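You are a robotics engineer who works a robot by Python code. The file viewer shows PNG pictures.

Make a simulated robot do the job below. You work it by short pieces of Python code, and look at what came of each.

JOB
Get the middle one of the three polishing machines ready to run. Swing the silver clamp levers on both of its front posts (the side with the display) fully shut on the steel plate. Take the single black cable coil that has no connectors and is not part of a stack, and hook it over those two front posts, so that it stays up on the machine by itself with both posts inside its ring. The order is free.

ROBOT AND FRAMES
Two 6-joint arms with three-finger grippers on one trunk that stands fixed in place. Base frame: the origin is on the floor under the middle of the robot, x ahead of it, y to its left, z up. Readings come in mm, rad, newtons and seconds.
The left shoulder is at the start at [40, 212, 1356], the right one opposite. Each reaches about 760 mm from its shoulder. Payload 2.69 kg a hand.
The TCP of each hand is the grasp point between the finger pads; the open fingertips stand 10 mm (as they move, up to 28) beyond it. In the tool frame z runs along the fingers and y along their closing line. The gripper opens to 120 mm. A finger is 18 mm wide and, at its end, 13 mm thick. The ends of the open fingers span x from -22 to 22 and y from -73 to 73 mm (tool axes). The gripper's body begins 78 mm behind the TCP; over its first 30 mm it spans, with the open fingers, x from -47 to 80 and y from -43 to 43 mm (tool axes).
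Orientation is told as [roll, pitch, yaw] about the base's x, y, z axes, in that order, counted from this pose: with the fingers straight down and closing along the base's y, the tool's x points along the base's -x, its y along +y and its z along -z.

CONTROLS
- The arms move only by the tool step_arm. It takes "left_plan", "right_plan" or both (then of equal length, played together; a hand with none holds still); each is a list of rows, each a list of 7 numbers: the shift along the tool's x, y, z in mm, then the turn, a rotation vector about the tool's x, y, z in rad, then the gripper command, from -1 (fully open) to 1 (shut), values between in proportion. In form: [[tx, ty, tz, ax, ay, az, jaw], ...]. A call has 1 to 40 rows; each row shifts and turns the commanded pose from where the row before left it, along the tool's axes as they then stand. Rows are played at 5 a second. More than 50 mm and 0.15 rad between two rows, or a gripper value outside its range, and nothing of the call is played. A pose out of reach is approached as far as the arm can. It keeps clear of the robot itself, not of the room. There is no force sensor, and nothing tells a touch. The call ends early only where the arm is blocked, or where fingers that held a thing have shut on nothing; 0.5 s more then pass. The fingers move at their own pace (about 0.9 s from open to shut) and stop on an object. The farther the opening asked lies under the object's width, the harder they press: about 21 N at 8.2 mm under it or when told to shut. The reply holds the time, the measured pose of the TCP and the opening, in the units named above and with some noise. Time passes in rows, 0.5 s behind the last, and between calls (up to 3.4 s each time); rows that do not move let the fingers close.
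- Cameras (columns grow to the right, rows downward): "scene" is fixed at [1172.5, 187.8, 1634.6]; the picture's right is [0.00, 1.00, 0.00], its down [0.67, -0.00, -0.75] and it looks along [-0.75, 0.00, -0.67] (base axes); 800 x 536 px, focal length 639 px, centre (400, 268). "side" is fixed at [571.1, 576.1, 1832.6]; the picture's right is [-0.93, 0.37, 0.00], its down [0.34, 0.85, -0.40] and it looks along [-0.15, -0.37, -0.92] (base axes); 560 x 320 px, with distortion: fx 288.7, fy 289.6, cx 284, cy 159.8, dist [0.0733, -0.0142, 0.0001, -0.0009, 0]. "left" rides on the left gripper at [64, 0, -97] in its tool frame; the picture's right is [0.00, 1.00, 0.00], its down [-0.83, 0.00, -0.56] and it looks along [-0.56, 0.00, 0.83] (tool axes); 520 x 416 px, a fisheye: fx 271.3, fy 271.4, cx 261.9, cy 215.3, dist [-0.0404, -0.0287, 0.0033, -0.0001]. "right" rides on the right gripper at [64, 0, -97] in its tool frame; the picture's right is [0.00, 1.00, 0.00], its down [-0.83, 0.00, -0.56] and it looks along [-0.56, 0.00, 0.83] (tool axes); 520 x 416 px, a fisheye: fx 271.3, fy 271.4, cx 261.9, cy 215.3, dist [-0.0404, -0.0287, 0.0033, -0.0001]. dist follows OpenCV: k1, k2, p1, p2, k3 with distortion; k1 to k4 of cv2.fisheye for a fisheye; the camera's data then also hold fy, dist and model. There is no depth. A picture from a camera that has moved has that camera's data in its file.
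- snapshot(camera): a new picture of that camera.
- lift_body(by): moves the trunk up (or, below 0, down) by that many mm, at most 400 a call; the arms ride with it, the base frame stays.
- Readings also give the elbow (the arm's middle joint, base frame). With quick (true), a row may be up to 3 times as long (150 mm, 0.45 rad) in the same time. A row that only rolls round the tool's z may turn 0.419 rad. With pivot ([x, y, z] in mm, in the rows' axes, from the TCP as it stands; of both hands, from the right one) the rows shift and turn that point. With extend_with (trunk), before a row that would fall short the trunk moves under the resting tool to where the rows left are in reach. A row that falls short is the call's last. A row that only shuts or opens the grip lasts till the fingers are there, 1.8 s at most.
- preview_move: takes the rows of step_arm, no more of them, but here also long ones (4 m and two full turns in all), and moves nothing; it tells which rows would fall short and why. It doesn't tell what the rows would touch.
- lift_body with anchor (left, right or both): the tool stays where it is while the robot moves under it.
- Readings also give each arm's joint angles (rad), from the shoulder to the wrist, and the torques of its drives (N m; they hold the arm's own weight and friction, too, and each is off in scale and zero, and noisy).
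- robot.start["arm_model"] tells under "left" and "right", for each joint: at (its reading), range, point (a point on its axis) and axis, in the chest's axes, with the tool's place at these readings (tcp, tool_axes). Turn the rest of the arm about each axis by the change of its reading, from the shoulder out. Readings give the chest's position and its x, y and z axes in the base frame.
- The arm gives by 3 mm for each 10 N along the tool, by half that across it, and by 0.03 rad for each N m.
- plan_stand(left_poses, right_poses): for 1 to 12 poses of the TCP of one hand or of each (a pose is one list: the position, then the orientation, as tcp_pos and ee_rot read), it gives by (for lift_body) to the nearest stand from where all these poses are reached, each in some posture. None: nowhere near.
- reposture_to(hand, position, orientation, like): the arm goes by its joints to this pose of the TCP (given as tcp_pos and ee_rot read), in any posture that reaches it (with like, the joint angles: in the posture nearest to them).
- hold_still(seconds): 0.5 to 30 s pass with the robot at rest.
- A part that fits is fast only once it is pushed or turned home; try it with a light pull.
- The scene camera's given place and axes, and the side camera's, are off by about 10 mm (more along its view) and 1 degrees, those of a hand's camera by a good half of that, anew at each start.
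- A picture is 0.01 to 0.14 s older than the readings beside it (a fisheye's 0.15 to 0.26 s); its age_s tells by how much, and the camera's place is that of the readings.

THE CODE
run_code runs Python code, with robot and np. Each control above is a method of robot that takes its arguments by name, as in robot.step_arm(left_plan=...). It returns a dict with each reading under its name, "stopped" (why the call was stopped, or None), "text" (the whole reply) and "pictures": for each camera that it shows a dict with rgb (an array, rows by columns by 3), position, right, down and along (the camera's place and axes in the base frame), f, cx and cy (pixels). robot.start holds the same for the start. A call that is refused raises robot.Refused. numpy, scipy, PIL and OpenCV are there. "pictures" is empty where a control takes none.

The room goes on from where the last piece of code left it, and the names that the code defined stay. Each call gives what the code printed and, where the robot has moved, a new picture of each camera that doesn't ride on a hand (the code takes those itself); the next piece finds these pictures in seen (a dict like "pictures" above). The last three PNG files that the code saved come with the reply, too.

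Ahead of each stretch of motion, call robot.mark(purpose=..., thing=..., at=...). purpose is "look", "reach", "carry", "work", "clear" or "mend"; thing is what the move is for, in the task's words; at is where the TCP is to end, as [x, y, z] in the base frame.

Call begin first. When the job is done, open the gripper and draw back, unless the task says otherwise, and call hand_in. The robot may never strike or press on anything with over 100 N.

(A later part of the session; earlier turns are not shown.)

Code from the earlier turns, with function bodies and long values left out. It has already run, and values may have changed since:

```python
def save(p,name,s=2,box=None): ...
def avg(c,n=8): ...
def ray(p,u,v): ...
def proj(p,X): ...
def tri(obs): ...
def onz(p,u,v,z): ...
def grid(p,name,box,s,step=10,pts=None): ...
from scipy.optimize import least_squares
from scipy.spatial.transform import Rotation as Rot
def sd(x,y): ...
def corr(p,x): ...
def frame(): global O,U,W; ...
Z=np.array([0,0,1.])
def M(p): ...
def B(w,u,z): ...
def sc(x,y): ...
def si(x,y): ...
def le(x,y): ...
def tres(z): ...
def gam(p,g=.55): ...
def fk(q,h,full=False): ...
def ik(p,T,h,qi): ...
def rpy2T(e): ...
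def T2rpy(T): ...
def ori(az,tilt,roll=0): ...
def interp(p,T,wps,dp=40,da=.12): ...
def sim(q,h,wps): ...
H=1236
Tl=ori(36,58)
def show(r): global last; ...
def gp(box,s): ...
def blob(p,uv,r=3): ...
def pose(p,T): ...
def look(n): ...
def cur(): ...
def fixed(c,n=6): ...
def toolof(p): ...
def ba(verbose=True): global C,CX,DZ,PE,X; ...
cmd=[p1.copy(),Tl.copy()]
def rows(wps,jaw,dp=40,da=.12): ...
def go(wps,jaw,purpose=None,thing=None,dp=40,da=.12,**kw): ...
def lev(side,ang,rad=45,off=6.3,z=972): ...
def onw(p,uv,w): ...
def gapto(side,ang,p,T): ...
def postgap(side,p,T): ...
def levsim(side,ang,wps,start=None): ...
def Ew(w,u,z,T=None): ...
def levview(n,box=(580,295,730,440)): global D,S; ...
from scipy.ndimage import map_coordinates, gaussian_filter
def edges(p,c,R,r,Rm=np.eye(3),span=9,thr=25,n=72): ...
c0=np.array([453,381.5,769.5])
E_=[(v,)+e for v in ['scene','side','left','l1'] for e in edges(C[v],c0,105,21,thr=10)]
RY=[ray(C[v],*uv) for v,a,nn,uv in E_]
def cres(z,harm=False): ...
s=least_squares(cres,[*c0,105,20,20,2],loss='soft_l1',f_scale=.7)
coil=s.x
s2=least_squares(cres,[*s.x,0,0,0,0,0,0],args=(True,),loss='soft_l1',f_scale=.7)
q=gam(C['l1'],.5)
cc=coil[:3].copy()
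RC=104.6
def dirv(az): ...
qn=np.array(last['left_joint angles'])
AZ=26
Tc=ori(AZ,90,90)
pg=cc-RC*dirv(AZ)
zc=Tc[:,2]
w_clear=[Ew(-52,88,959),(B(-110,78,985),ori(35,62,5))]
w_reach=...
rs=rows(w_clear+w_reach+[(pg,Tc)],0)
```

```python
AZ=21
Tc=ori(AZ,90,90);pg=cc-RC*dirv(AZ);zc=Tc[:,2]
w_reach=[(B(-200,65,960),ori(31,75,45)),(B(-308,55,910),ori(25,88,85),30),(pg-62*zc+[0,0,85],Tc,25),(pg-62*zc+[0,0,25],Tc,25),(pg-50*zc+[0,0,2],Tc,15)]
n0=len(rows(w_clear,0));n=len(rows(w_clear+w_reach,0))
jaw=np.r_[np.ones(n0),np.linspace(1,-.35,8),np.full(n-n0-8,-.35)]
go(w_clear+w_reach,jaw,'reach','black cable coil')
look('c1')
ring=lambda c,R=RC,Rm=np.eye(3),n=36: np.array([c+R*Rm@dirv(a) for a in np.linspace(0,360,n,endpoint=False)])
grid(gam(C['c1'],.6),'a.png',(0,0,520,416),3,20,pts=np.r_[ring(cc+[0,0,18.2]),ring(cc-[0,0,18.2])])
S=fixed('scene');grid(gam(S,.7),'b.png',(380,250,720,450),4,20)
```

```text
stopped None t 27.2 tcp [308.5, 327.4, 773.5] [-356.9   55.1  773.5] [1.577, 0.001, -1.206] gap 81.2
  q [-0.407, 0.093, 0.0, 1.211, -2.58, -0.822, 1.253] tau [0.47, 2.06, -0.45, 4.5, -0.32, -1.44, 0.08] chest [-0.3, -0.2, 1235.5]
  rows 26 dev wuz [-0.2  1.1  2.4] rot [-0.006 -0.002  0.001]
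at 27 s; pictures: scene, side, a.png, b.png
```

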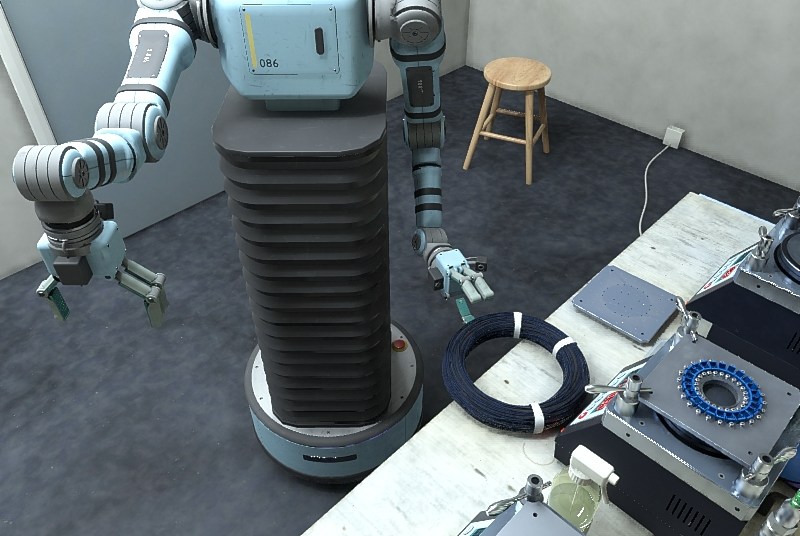

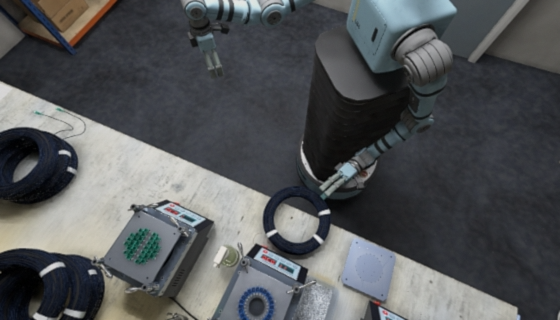

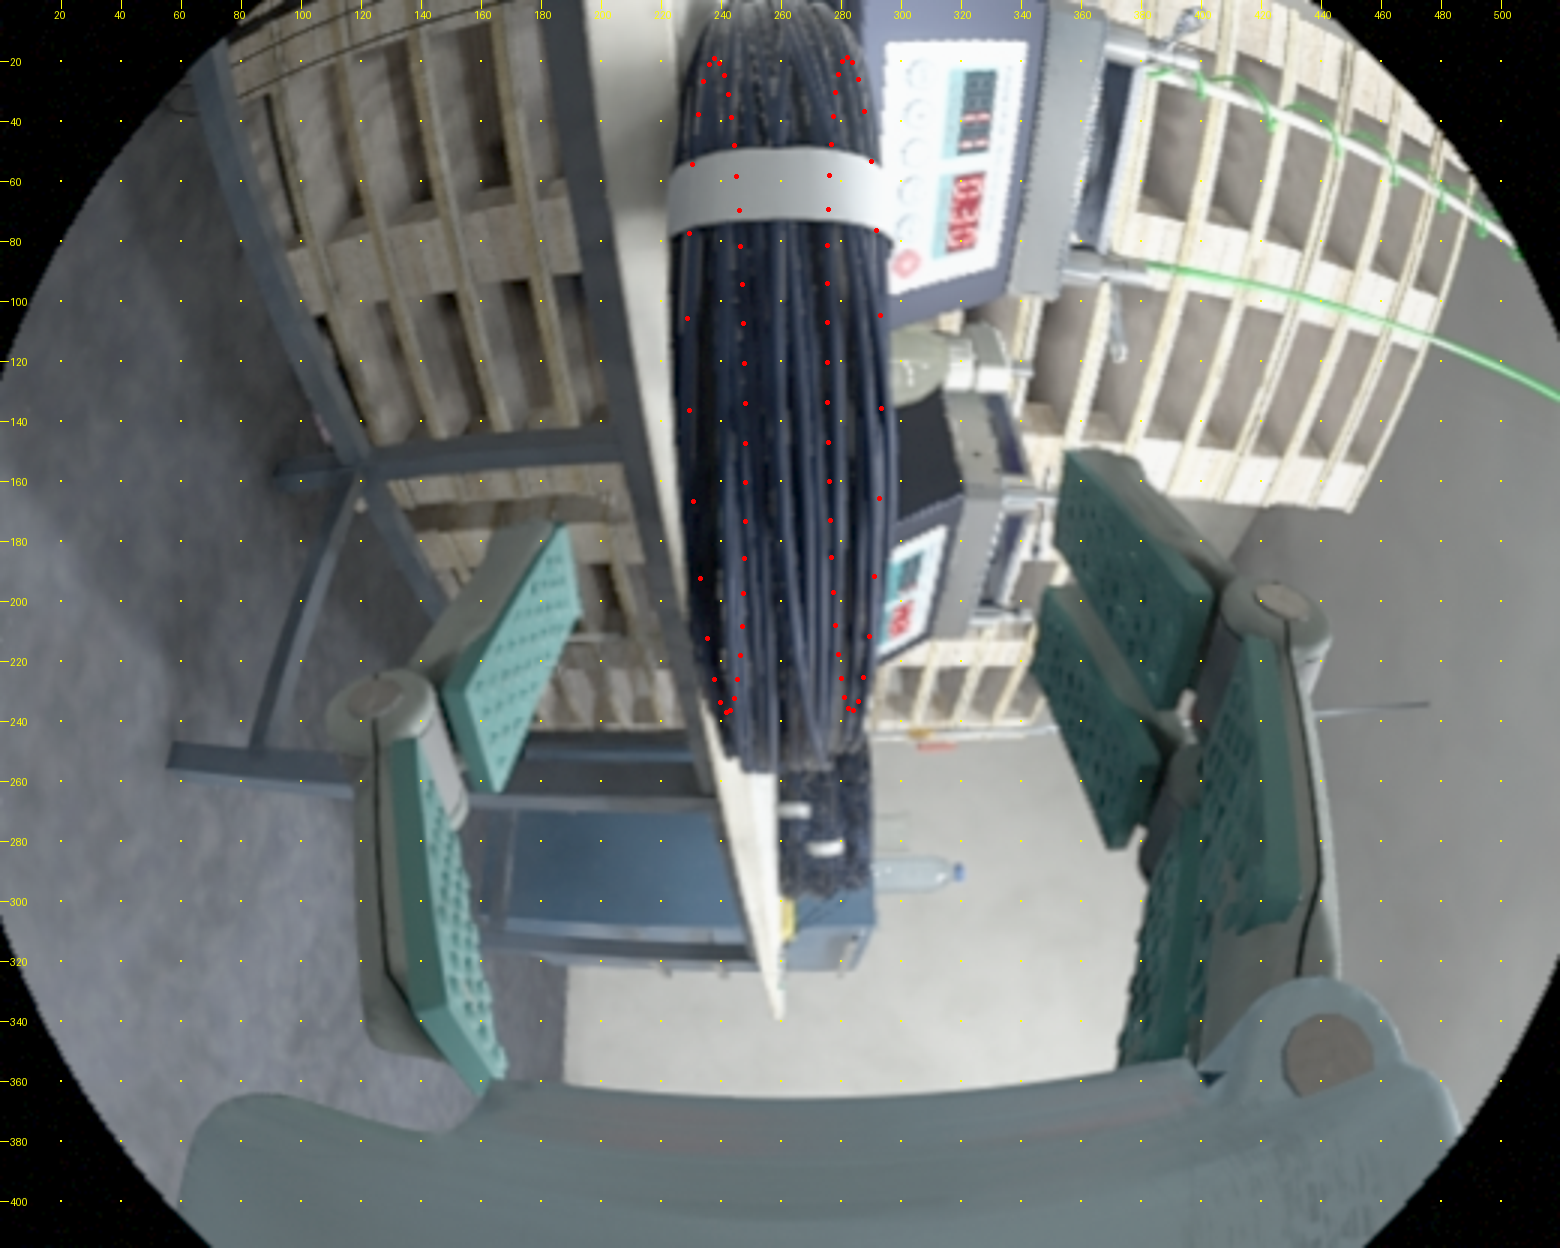

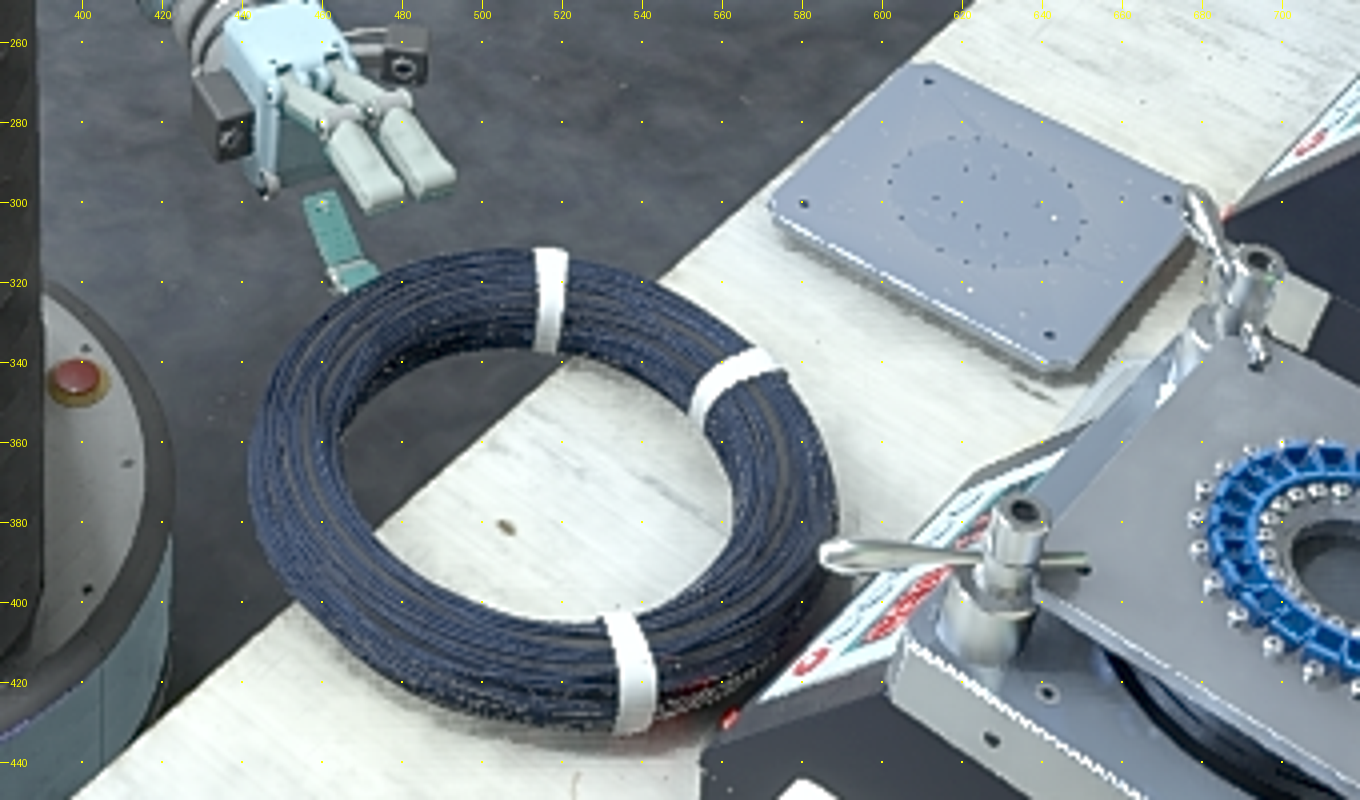

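```python
pgr=pg+[0,0,0]
go([(pgr,Tc)],-.35,'reach','black cable coil',dp=17)
tau0=np.array(last['left_joint torques'])
show(robot.step_arm(left_plan=[[0,0,0,0,0,0,1]]))
look('c2');grid(gam(C['c2'],.6),'a.png',(100,0,440,380),3,20,pts=np.r_[ring(cc+[0,0,19.5]),ring(cc-[0,0,19.5])])
S=fixed('scene');grid(gam(S,.7),'b.png',(410,260,610,450),5,20)
```

```text
stopped None t 28.2 tcp [357.8, 345.2, 768.8] [-309.1   33.6  768.8] [1.571, 0.002, -1.206] gap 81.2
  q [-0.262, 0.129, 0.0, 1.1, -2.557, -0.775, 1.262] tau [2.65, 3.28, -0.5, 4.46, -0.27, -1.38, 0.02] chest [-0.3, -0.2, 1235.5]
  rows 3 dev wuz [ 1.6 -0.8 -0.3] rot [-0.    -0.002  0.002]
stopped None t 29.3 tcp [356.9, 345.7, 769.8] [-309.4   34.6  769.8] [1.573, -0.001, -1.205] gap 39.0
  q [-0.264, 0.129, 0.0, 1.107, -2.555, -0.773, 1.26] tau [0.61, 3.31, 0.1, 3.82, -0.19, -0.49, 0.13] chest [-0.7, -0.5, 1235.5]
at 29 s; pictures: scene, side, a.png, b.png
```

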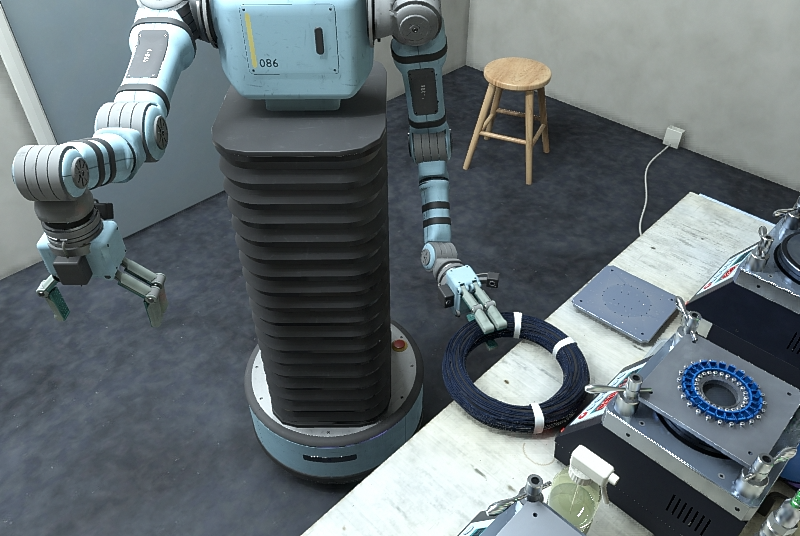

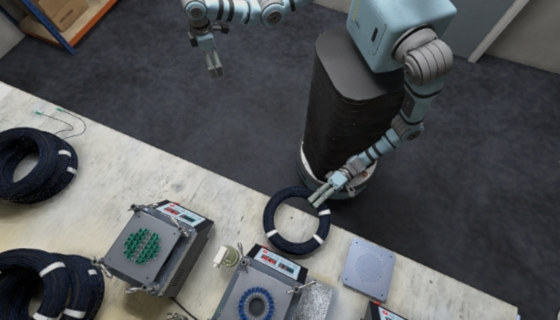

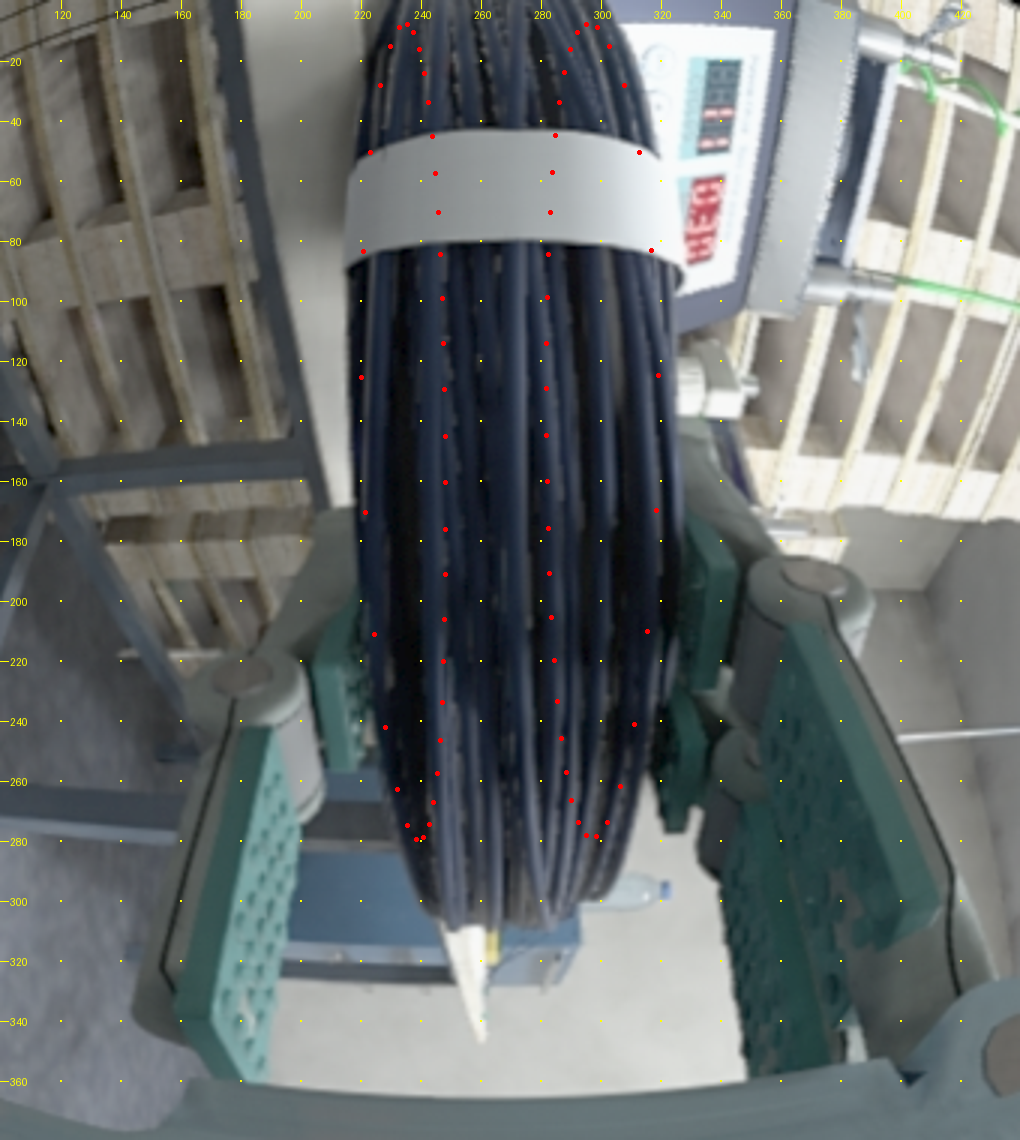

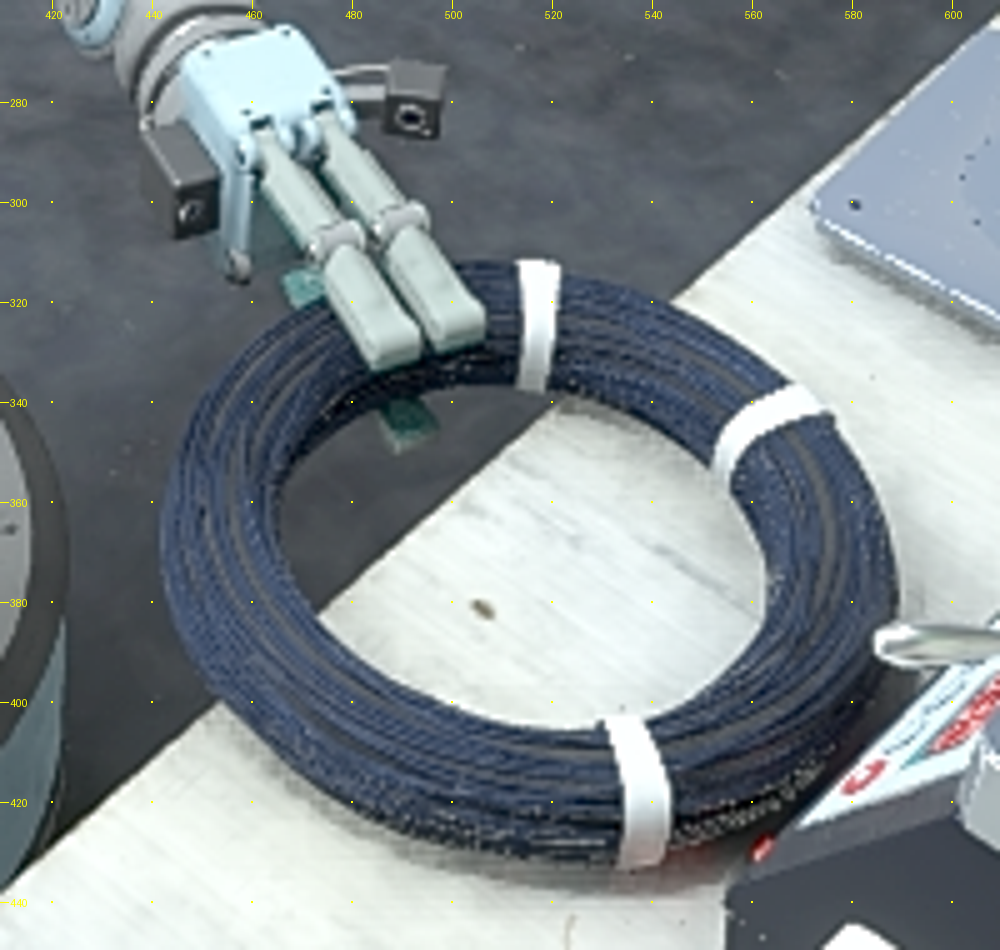

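```python
go([(pgr+[0,0,10],Tc,10),(pgr+[0,0,80],Tc,18)],1,'carry','black cable coil')
def fitcoil(views,c,Rm,it=3,span=(14,9,7),thr=10):
    for k in range(it):
        E=[(p,)+e for p in views for e in edges(p,c,RC,21,Rm,span=span[min(k,len(span)-1)],thr=thr)];RY=[ray(e[0],*e[3]) for e in E]
        def f(z):
            R2=Rm@Rot.from_rotvec([z[3],z[4],0]).as_matrix();r=[]
            for (p,a,nn,uv),(o,d) in zip(E,RY):
                e=R2@[np.cos(a),np.sin(a),0];t=np.cross(R2[:,2],e);n=np.cross(t,d);n/=np.linalg.norm(n);n*=np.sign(n@nn)
                r.append((o-z[:3]-RC*e)@n-(abs(19.8*(n@e))**1.35+abs(19.8*(n@R2[:,2]))**1.35)**(1/1.35))
            return np.array(r)
        s=least_squares(f,[*c,0,0],loss='cauchy',f_scale=1.5,x_scale=[1,1,1,.01,.01])
        c=s.x[:3];Rm=Rm@Rot.from_rotvec([s.x[3],s.x[4],0]).as_matrix()
    n=Rm[:,2];print('coil',M(c),'normal w,u deg',np.degrees([n@W,n@U]).round(1),'n',len(E),'res',np.median(abs(s.fun)).round(2))
    return c,Rm
fitcoil([C['scene'],C['side']],cc,np.eye(3))
S=fixed('scene');D=fixed('side');p,T=cur()
c1,R1=fitcoil([S,D],p+RC*T[:,2],np.eye(3));print((T.T@(c1-p)).round(1))
look('c3');rp=np.r_[ring(c1+19.5*R1[:,2],RC,R1),ring(c1-19.5*R1[:,2],RC,R1)]
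grid(gam(C['c3'],.6),'a.png',(100,0,440,380),3,20,pts=rp)
grid(gam(S,.7),'b.png',(410,220,640,450),5,20,pts=ring(c1,RC,R1))
```

```text
stopped None t 30.8 tcp [355.4, 345.8, 848.3] [-310.5   35.7  848.3] [1.546, 0.0, -1.207] gap 40.2
  q [-0.461, 0.185, 0.0, 1.663, -2.094, -0.51, 0.775] tau [5.8, 4.93, -0.4, 8.86, -1.38, -2.69, 0.03] chest [-0.0, -0.8, 1236.1]
  rows 5 dev wuz [ 0.3  1.3 -0.8] rot [ 0.025 -0.003  0.   ]
coil [-214.7   -6.2  767.8] normal w,u deg [1.2 0.2] n 223 res 0.86
coil [-215.2   -5.9  837.4] normal w,u deg [ 5.1 -2.4] n 200 res 0.65
[ -0.6  -8.3 104.2]
at 31 s; pictures: scene, side, a.png, b.png
```

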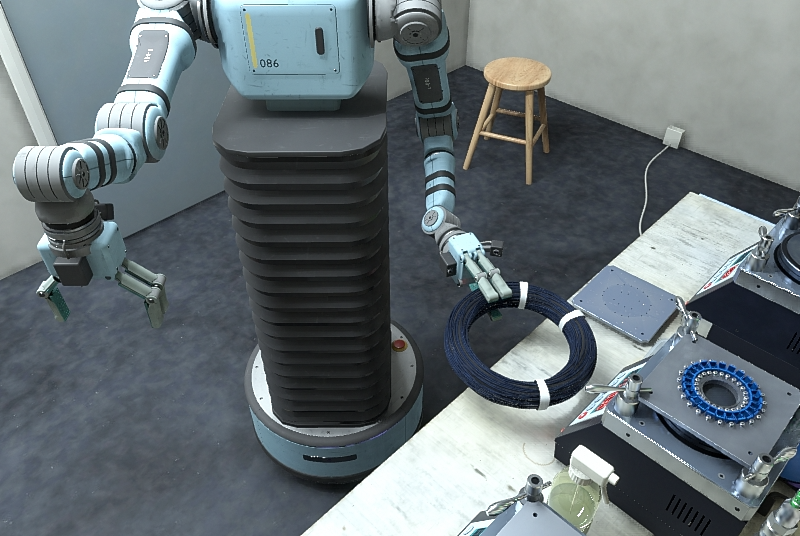

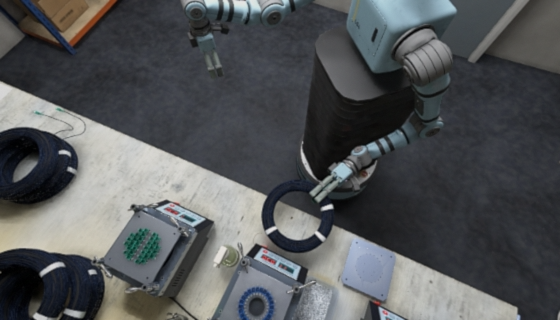

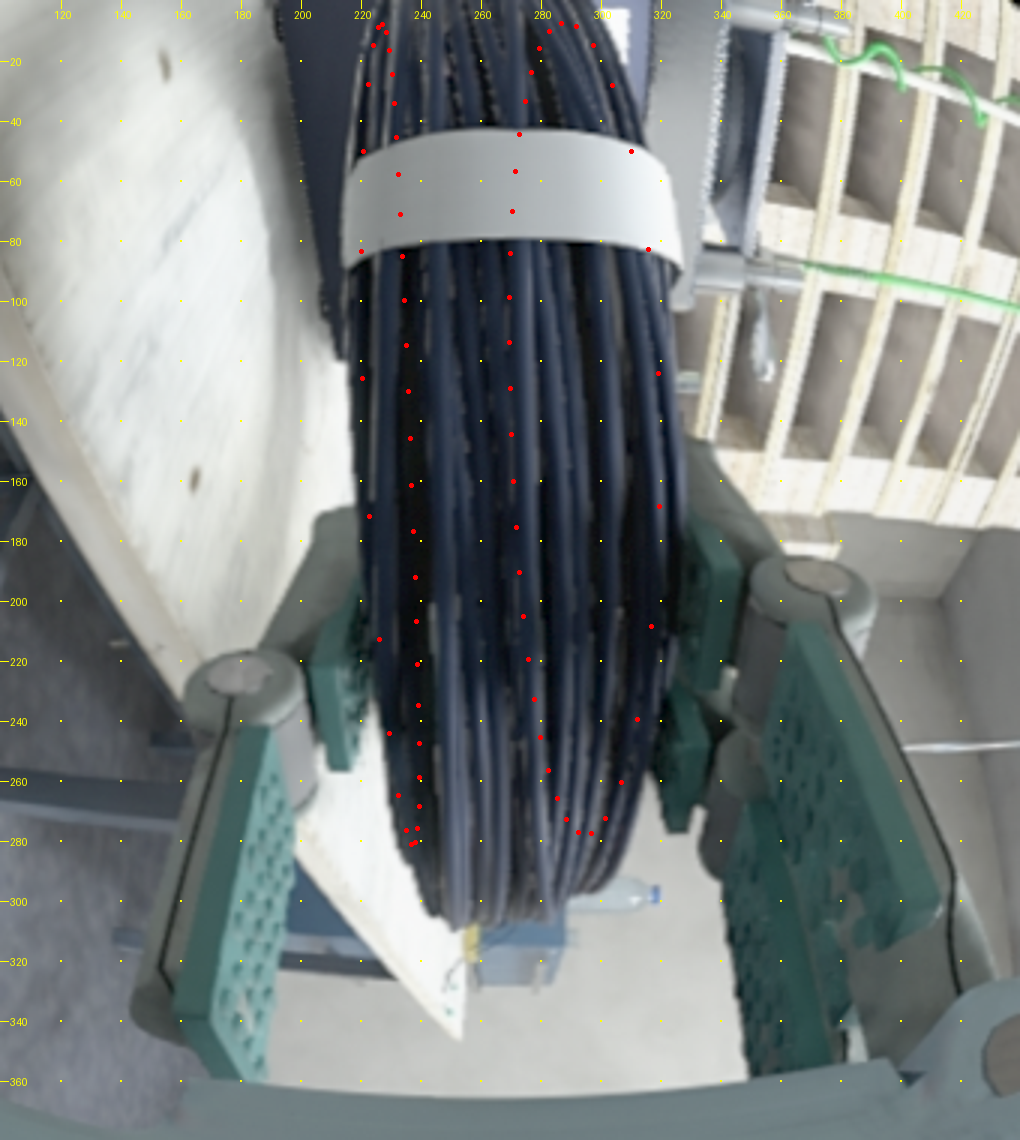

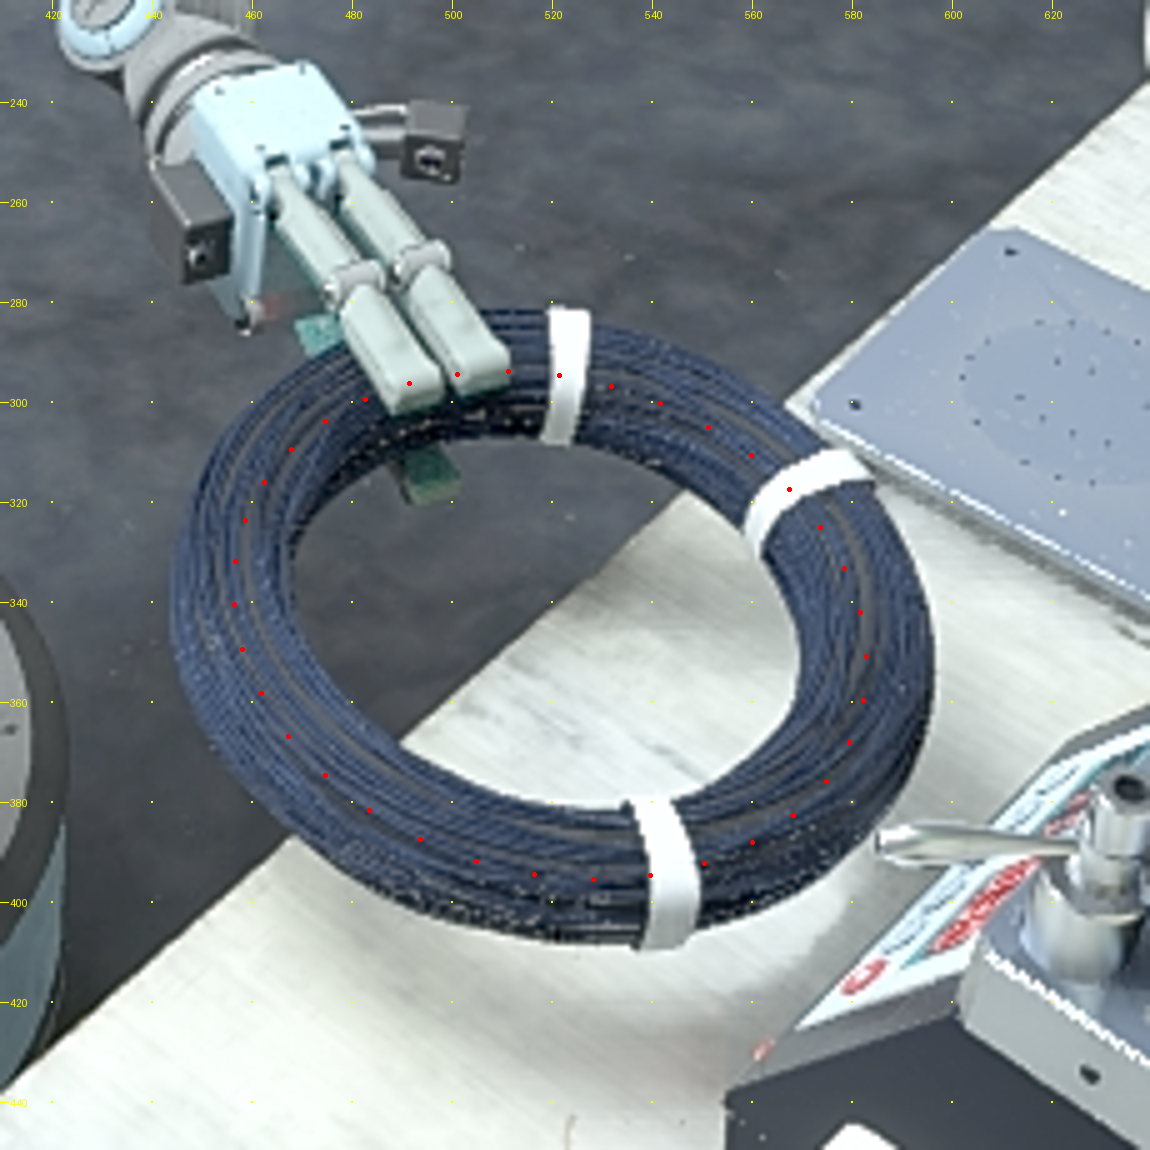

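```python
from scipy.interpolate import CubicSpline
from scipy.spatial.transform import Slerp
CIN=cmd[1].T@(c1-cmd[0]);print(CIN)
Tp=ori(28,96,90)
def atc(c,T=None):
    T=Tp if T is None else T;return (c-T@CIN,T)
key=np.array([c1,B(-205,-6,920),B(-180,-5,1005),B(-125,-3,1046),B(-60,-1,1046),B(0,0,1034)])
sL=np.r_[0,np.cumsum(np.linalg.norm(np.diff(key,axis=0),axis=1))];sp=CubicSpline(sL/sL[-1],key)
sl=Slerp([0,.45,1],Rot.from_matrix([cmd[1],ori(24,96,90),Tp]))
tt=np.linspace(0,1,23)[1:];ss=tt*tt*(3-2*tt)
wps=[atc(sp(s),sl(s).as_matrix()) for s in ss]
q=np.array(last['left_joint angles']);mx=0
for p,T in wps:
    q2,e=ik(p,T,H,q);mx=max(mx,abs(q2-q).max());q=q2;assert e<.5
print(q.round(2),mx)
go(wps,1,'carry','black cable coil')
def coilview(n):
    global S,D,c1,R1
    S=fixed('scene');D=fixed('side');p,T=cur()
    c1,R1=fitcoil([S,D],cmd[0]+cmd[1]@CIN,np.eye(3));print('in tool',(T.T@(c1-p)).round(1))
    look(n);rp=np.r_[ring(c1+19.5*R1[:,2],RC,R1),ring(c1-19.5*R1[:,2],RC,R1),[X['postR'],X['postL']]]
    grid(gam(C[n],.6),'a.png',(60,0,400,380),3,20,pts=rp)
    grid(gam(S,.6),'b.png',(540,230,790,460),5,20,pts=np.r_[ring(c1,RC,R1),[X['postR'],X['postL']]])
    grid(gam(D,.6),'c.png',(205,210,335,320),9,10,pts=np.r_[ring(c1,RC-20,R1),ring(c1,RC+20,R1),[X['postR'],X['postL']]])
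coilview('c4')
```

```text
[  0.4567115  -11.70836207 103.72411329]
[ 0.04  0.63  0.    1.69 -0.91 -0.56 -0.1 ] 0.14703289197584324
stopped None t 35.4 tcp [511.7, 488.2, 1035.1] [ -99.1   29.1 1035.1] [1.669, 0.002, -1.089] gap 43.7
  q [0.035, 0.644, 0.0, 1.702, -0.883, -0.559, -0.106] tau [10.93, 9.67, -0.51, 6.67, -1.54, -0.01, -0.04] chest [0.1, -0.8, 1236.1]
  rows 22 dev wuz [1.3 0.6 0.3] rot [ 0.007 -0.007  0.001]
coil [   1.    -2.5 1014.3] normal w,u deg [ 9.9 -3.4] n 181 res 0.84
in tool [ -1.9 -31.  102.4]
at 35 s; pictures: scene, side, a.png, b.png, c.png
```

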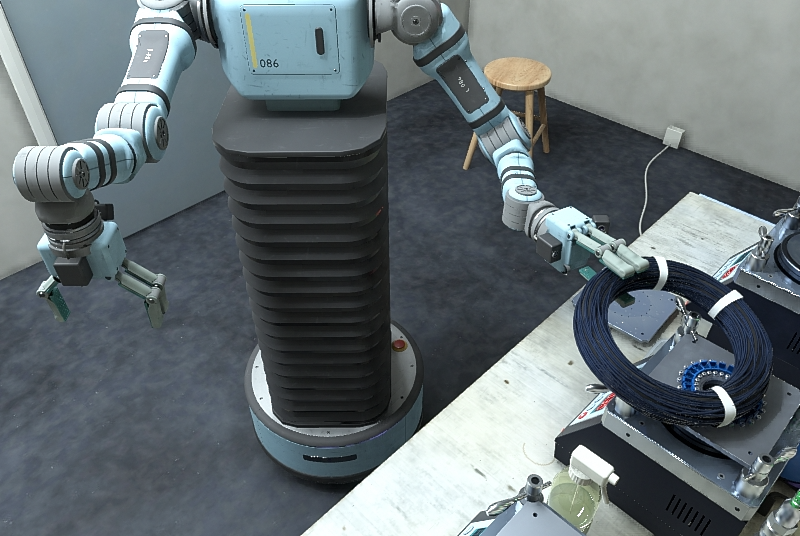

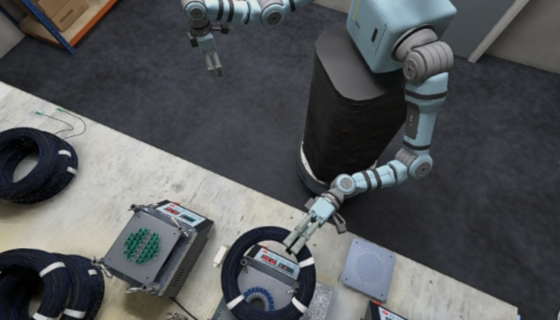

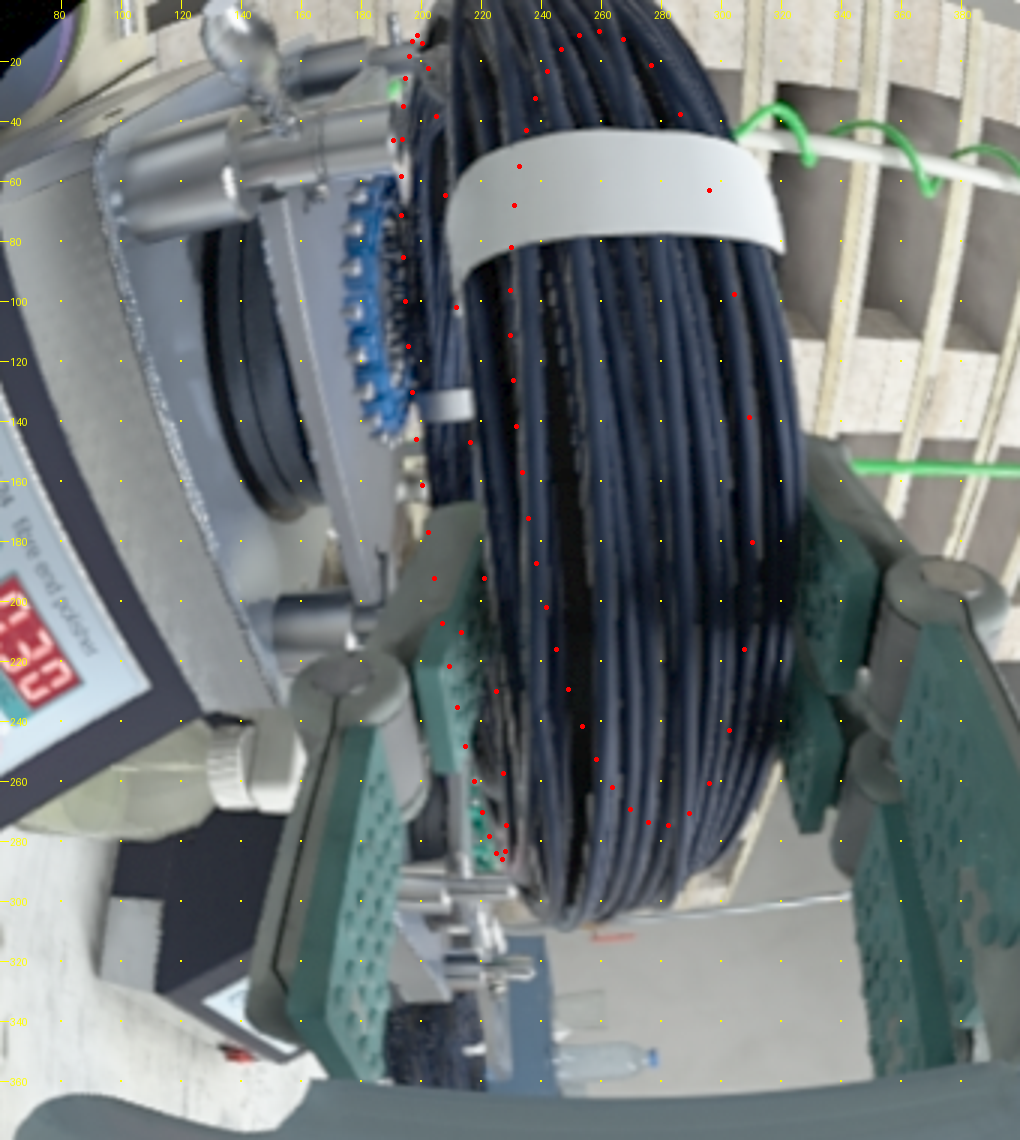

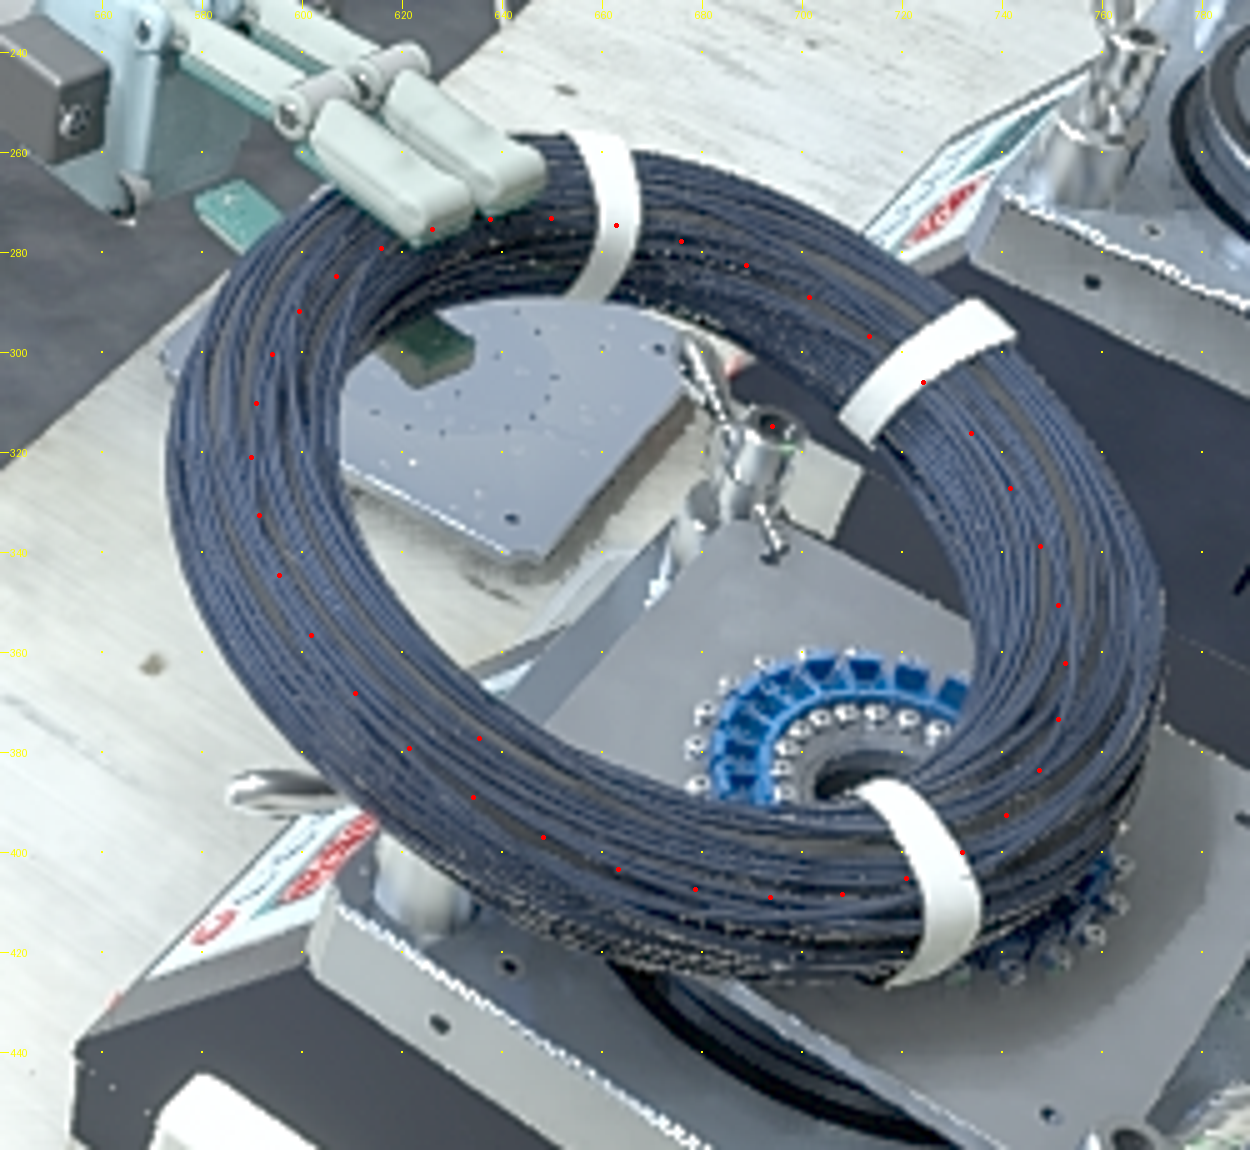

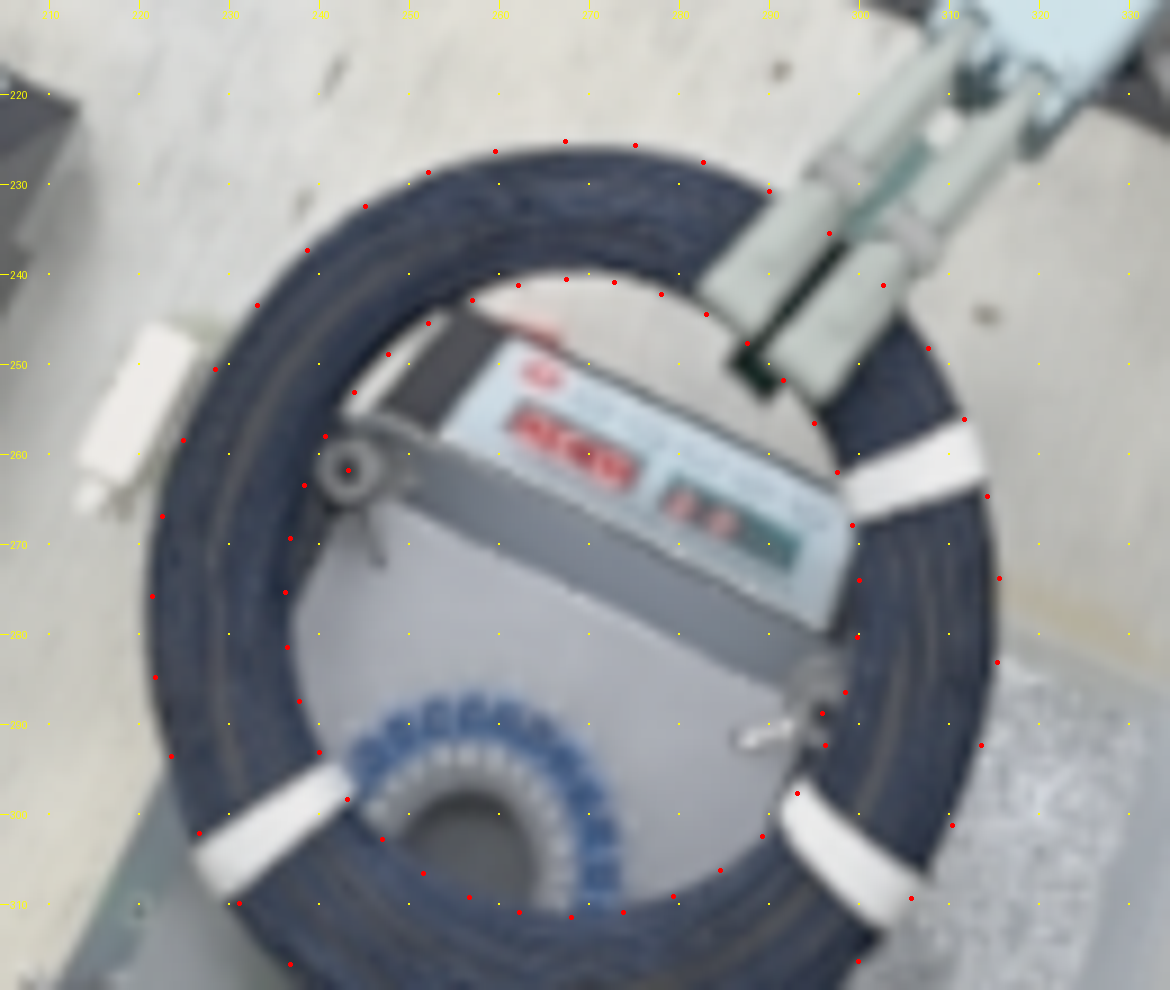

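```python
p,T=cur();v=c1-p;Lc=np.linalg.norm(v);hd=v*[1,1,0];hd/=np.linalg.norm(hd);off=p-cmd[0]
def tcp_for(zt,cw=0,cu=0):
    dz=(zt-996)/2;x=B(cw,cu,zt)-hd*np.sqrt(Lc**2-dz**2)-off*[.5,.5,0];return x
wps=[(tcp_for(1029),ori(28,96,90),6),(tcp_for(1012),ori(28,95,90),6)]
print([M(w[0]) for w in wps])
go(wps,1,'carry','black cable coil')
CIN=cmd[1].T@(B(0,0,1004)-cmd[0])
coilview('c5')
```

```text
[array([-101.5,   31.5, 1029. ]), array([-102.4,   31.8, 1012. ])]
stopped None t 36.9 tcp [508.7, 488.2, 1013.1] [-101.3   31.2 1013.1] [1.664, 0.002, -1.085] gap 42.2
  q [0.021, 0.607, 0.0, 1.648, -1.002, -0.529, -0.009] tau [7.0, 9.04, -0.62, 4.55, -0.9, -0.78, 0.0] chest [2.0, -0.2, 1235.3]
  rows 5 dev wuz [ 1.2 -0.6  1.1] rot [-0.006 -0.003  0.002]
coil [  -2.1   -1.1 1007.5] normal w,u deg [ 2.4 -0.5] n 184 res 0.59
in tool [ -3.3 -15.3 103.3]
at 37 s; pictures: scene, side, a.png, b.png, c.png
```

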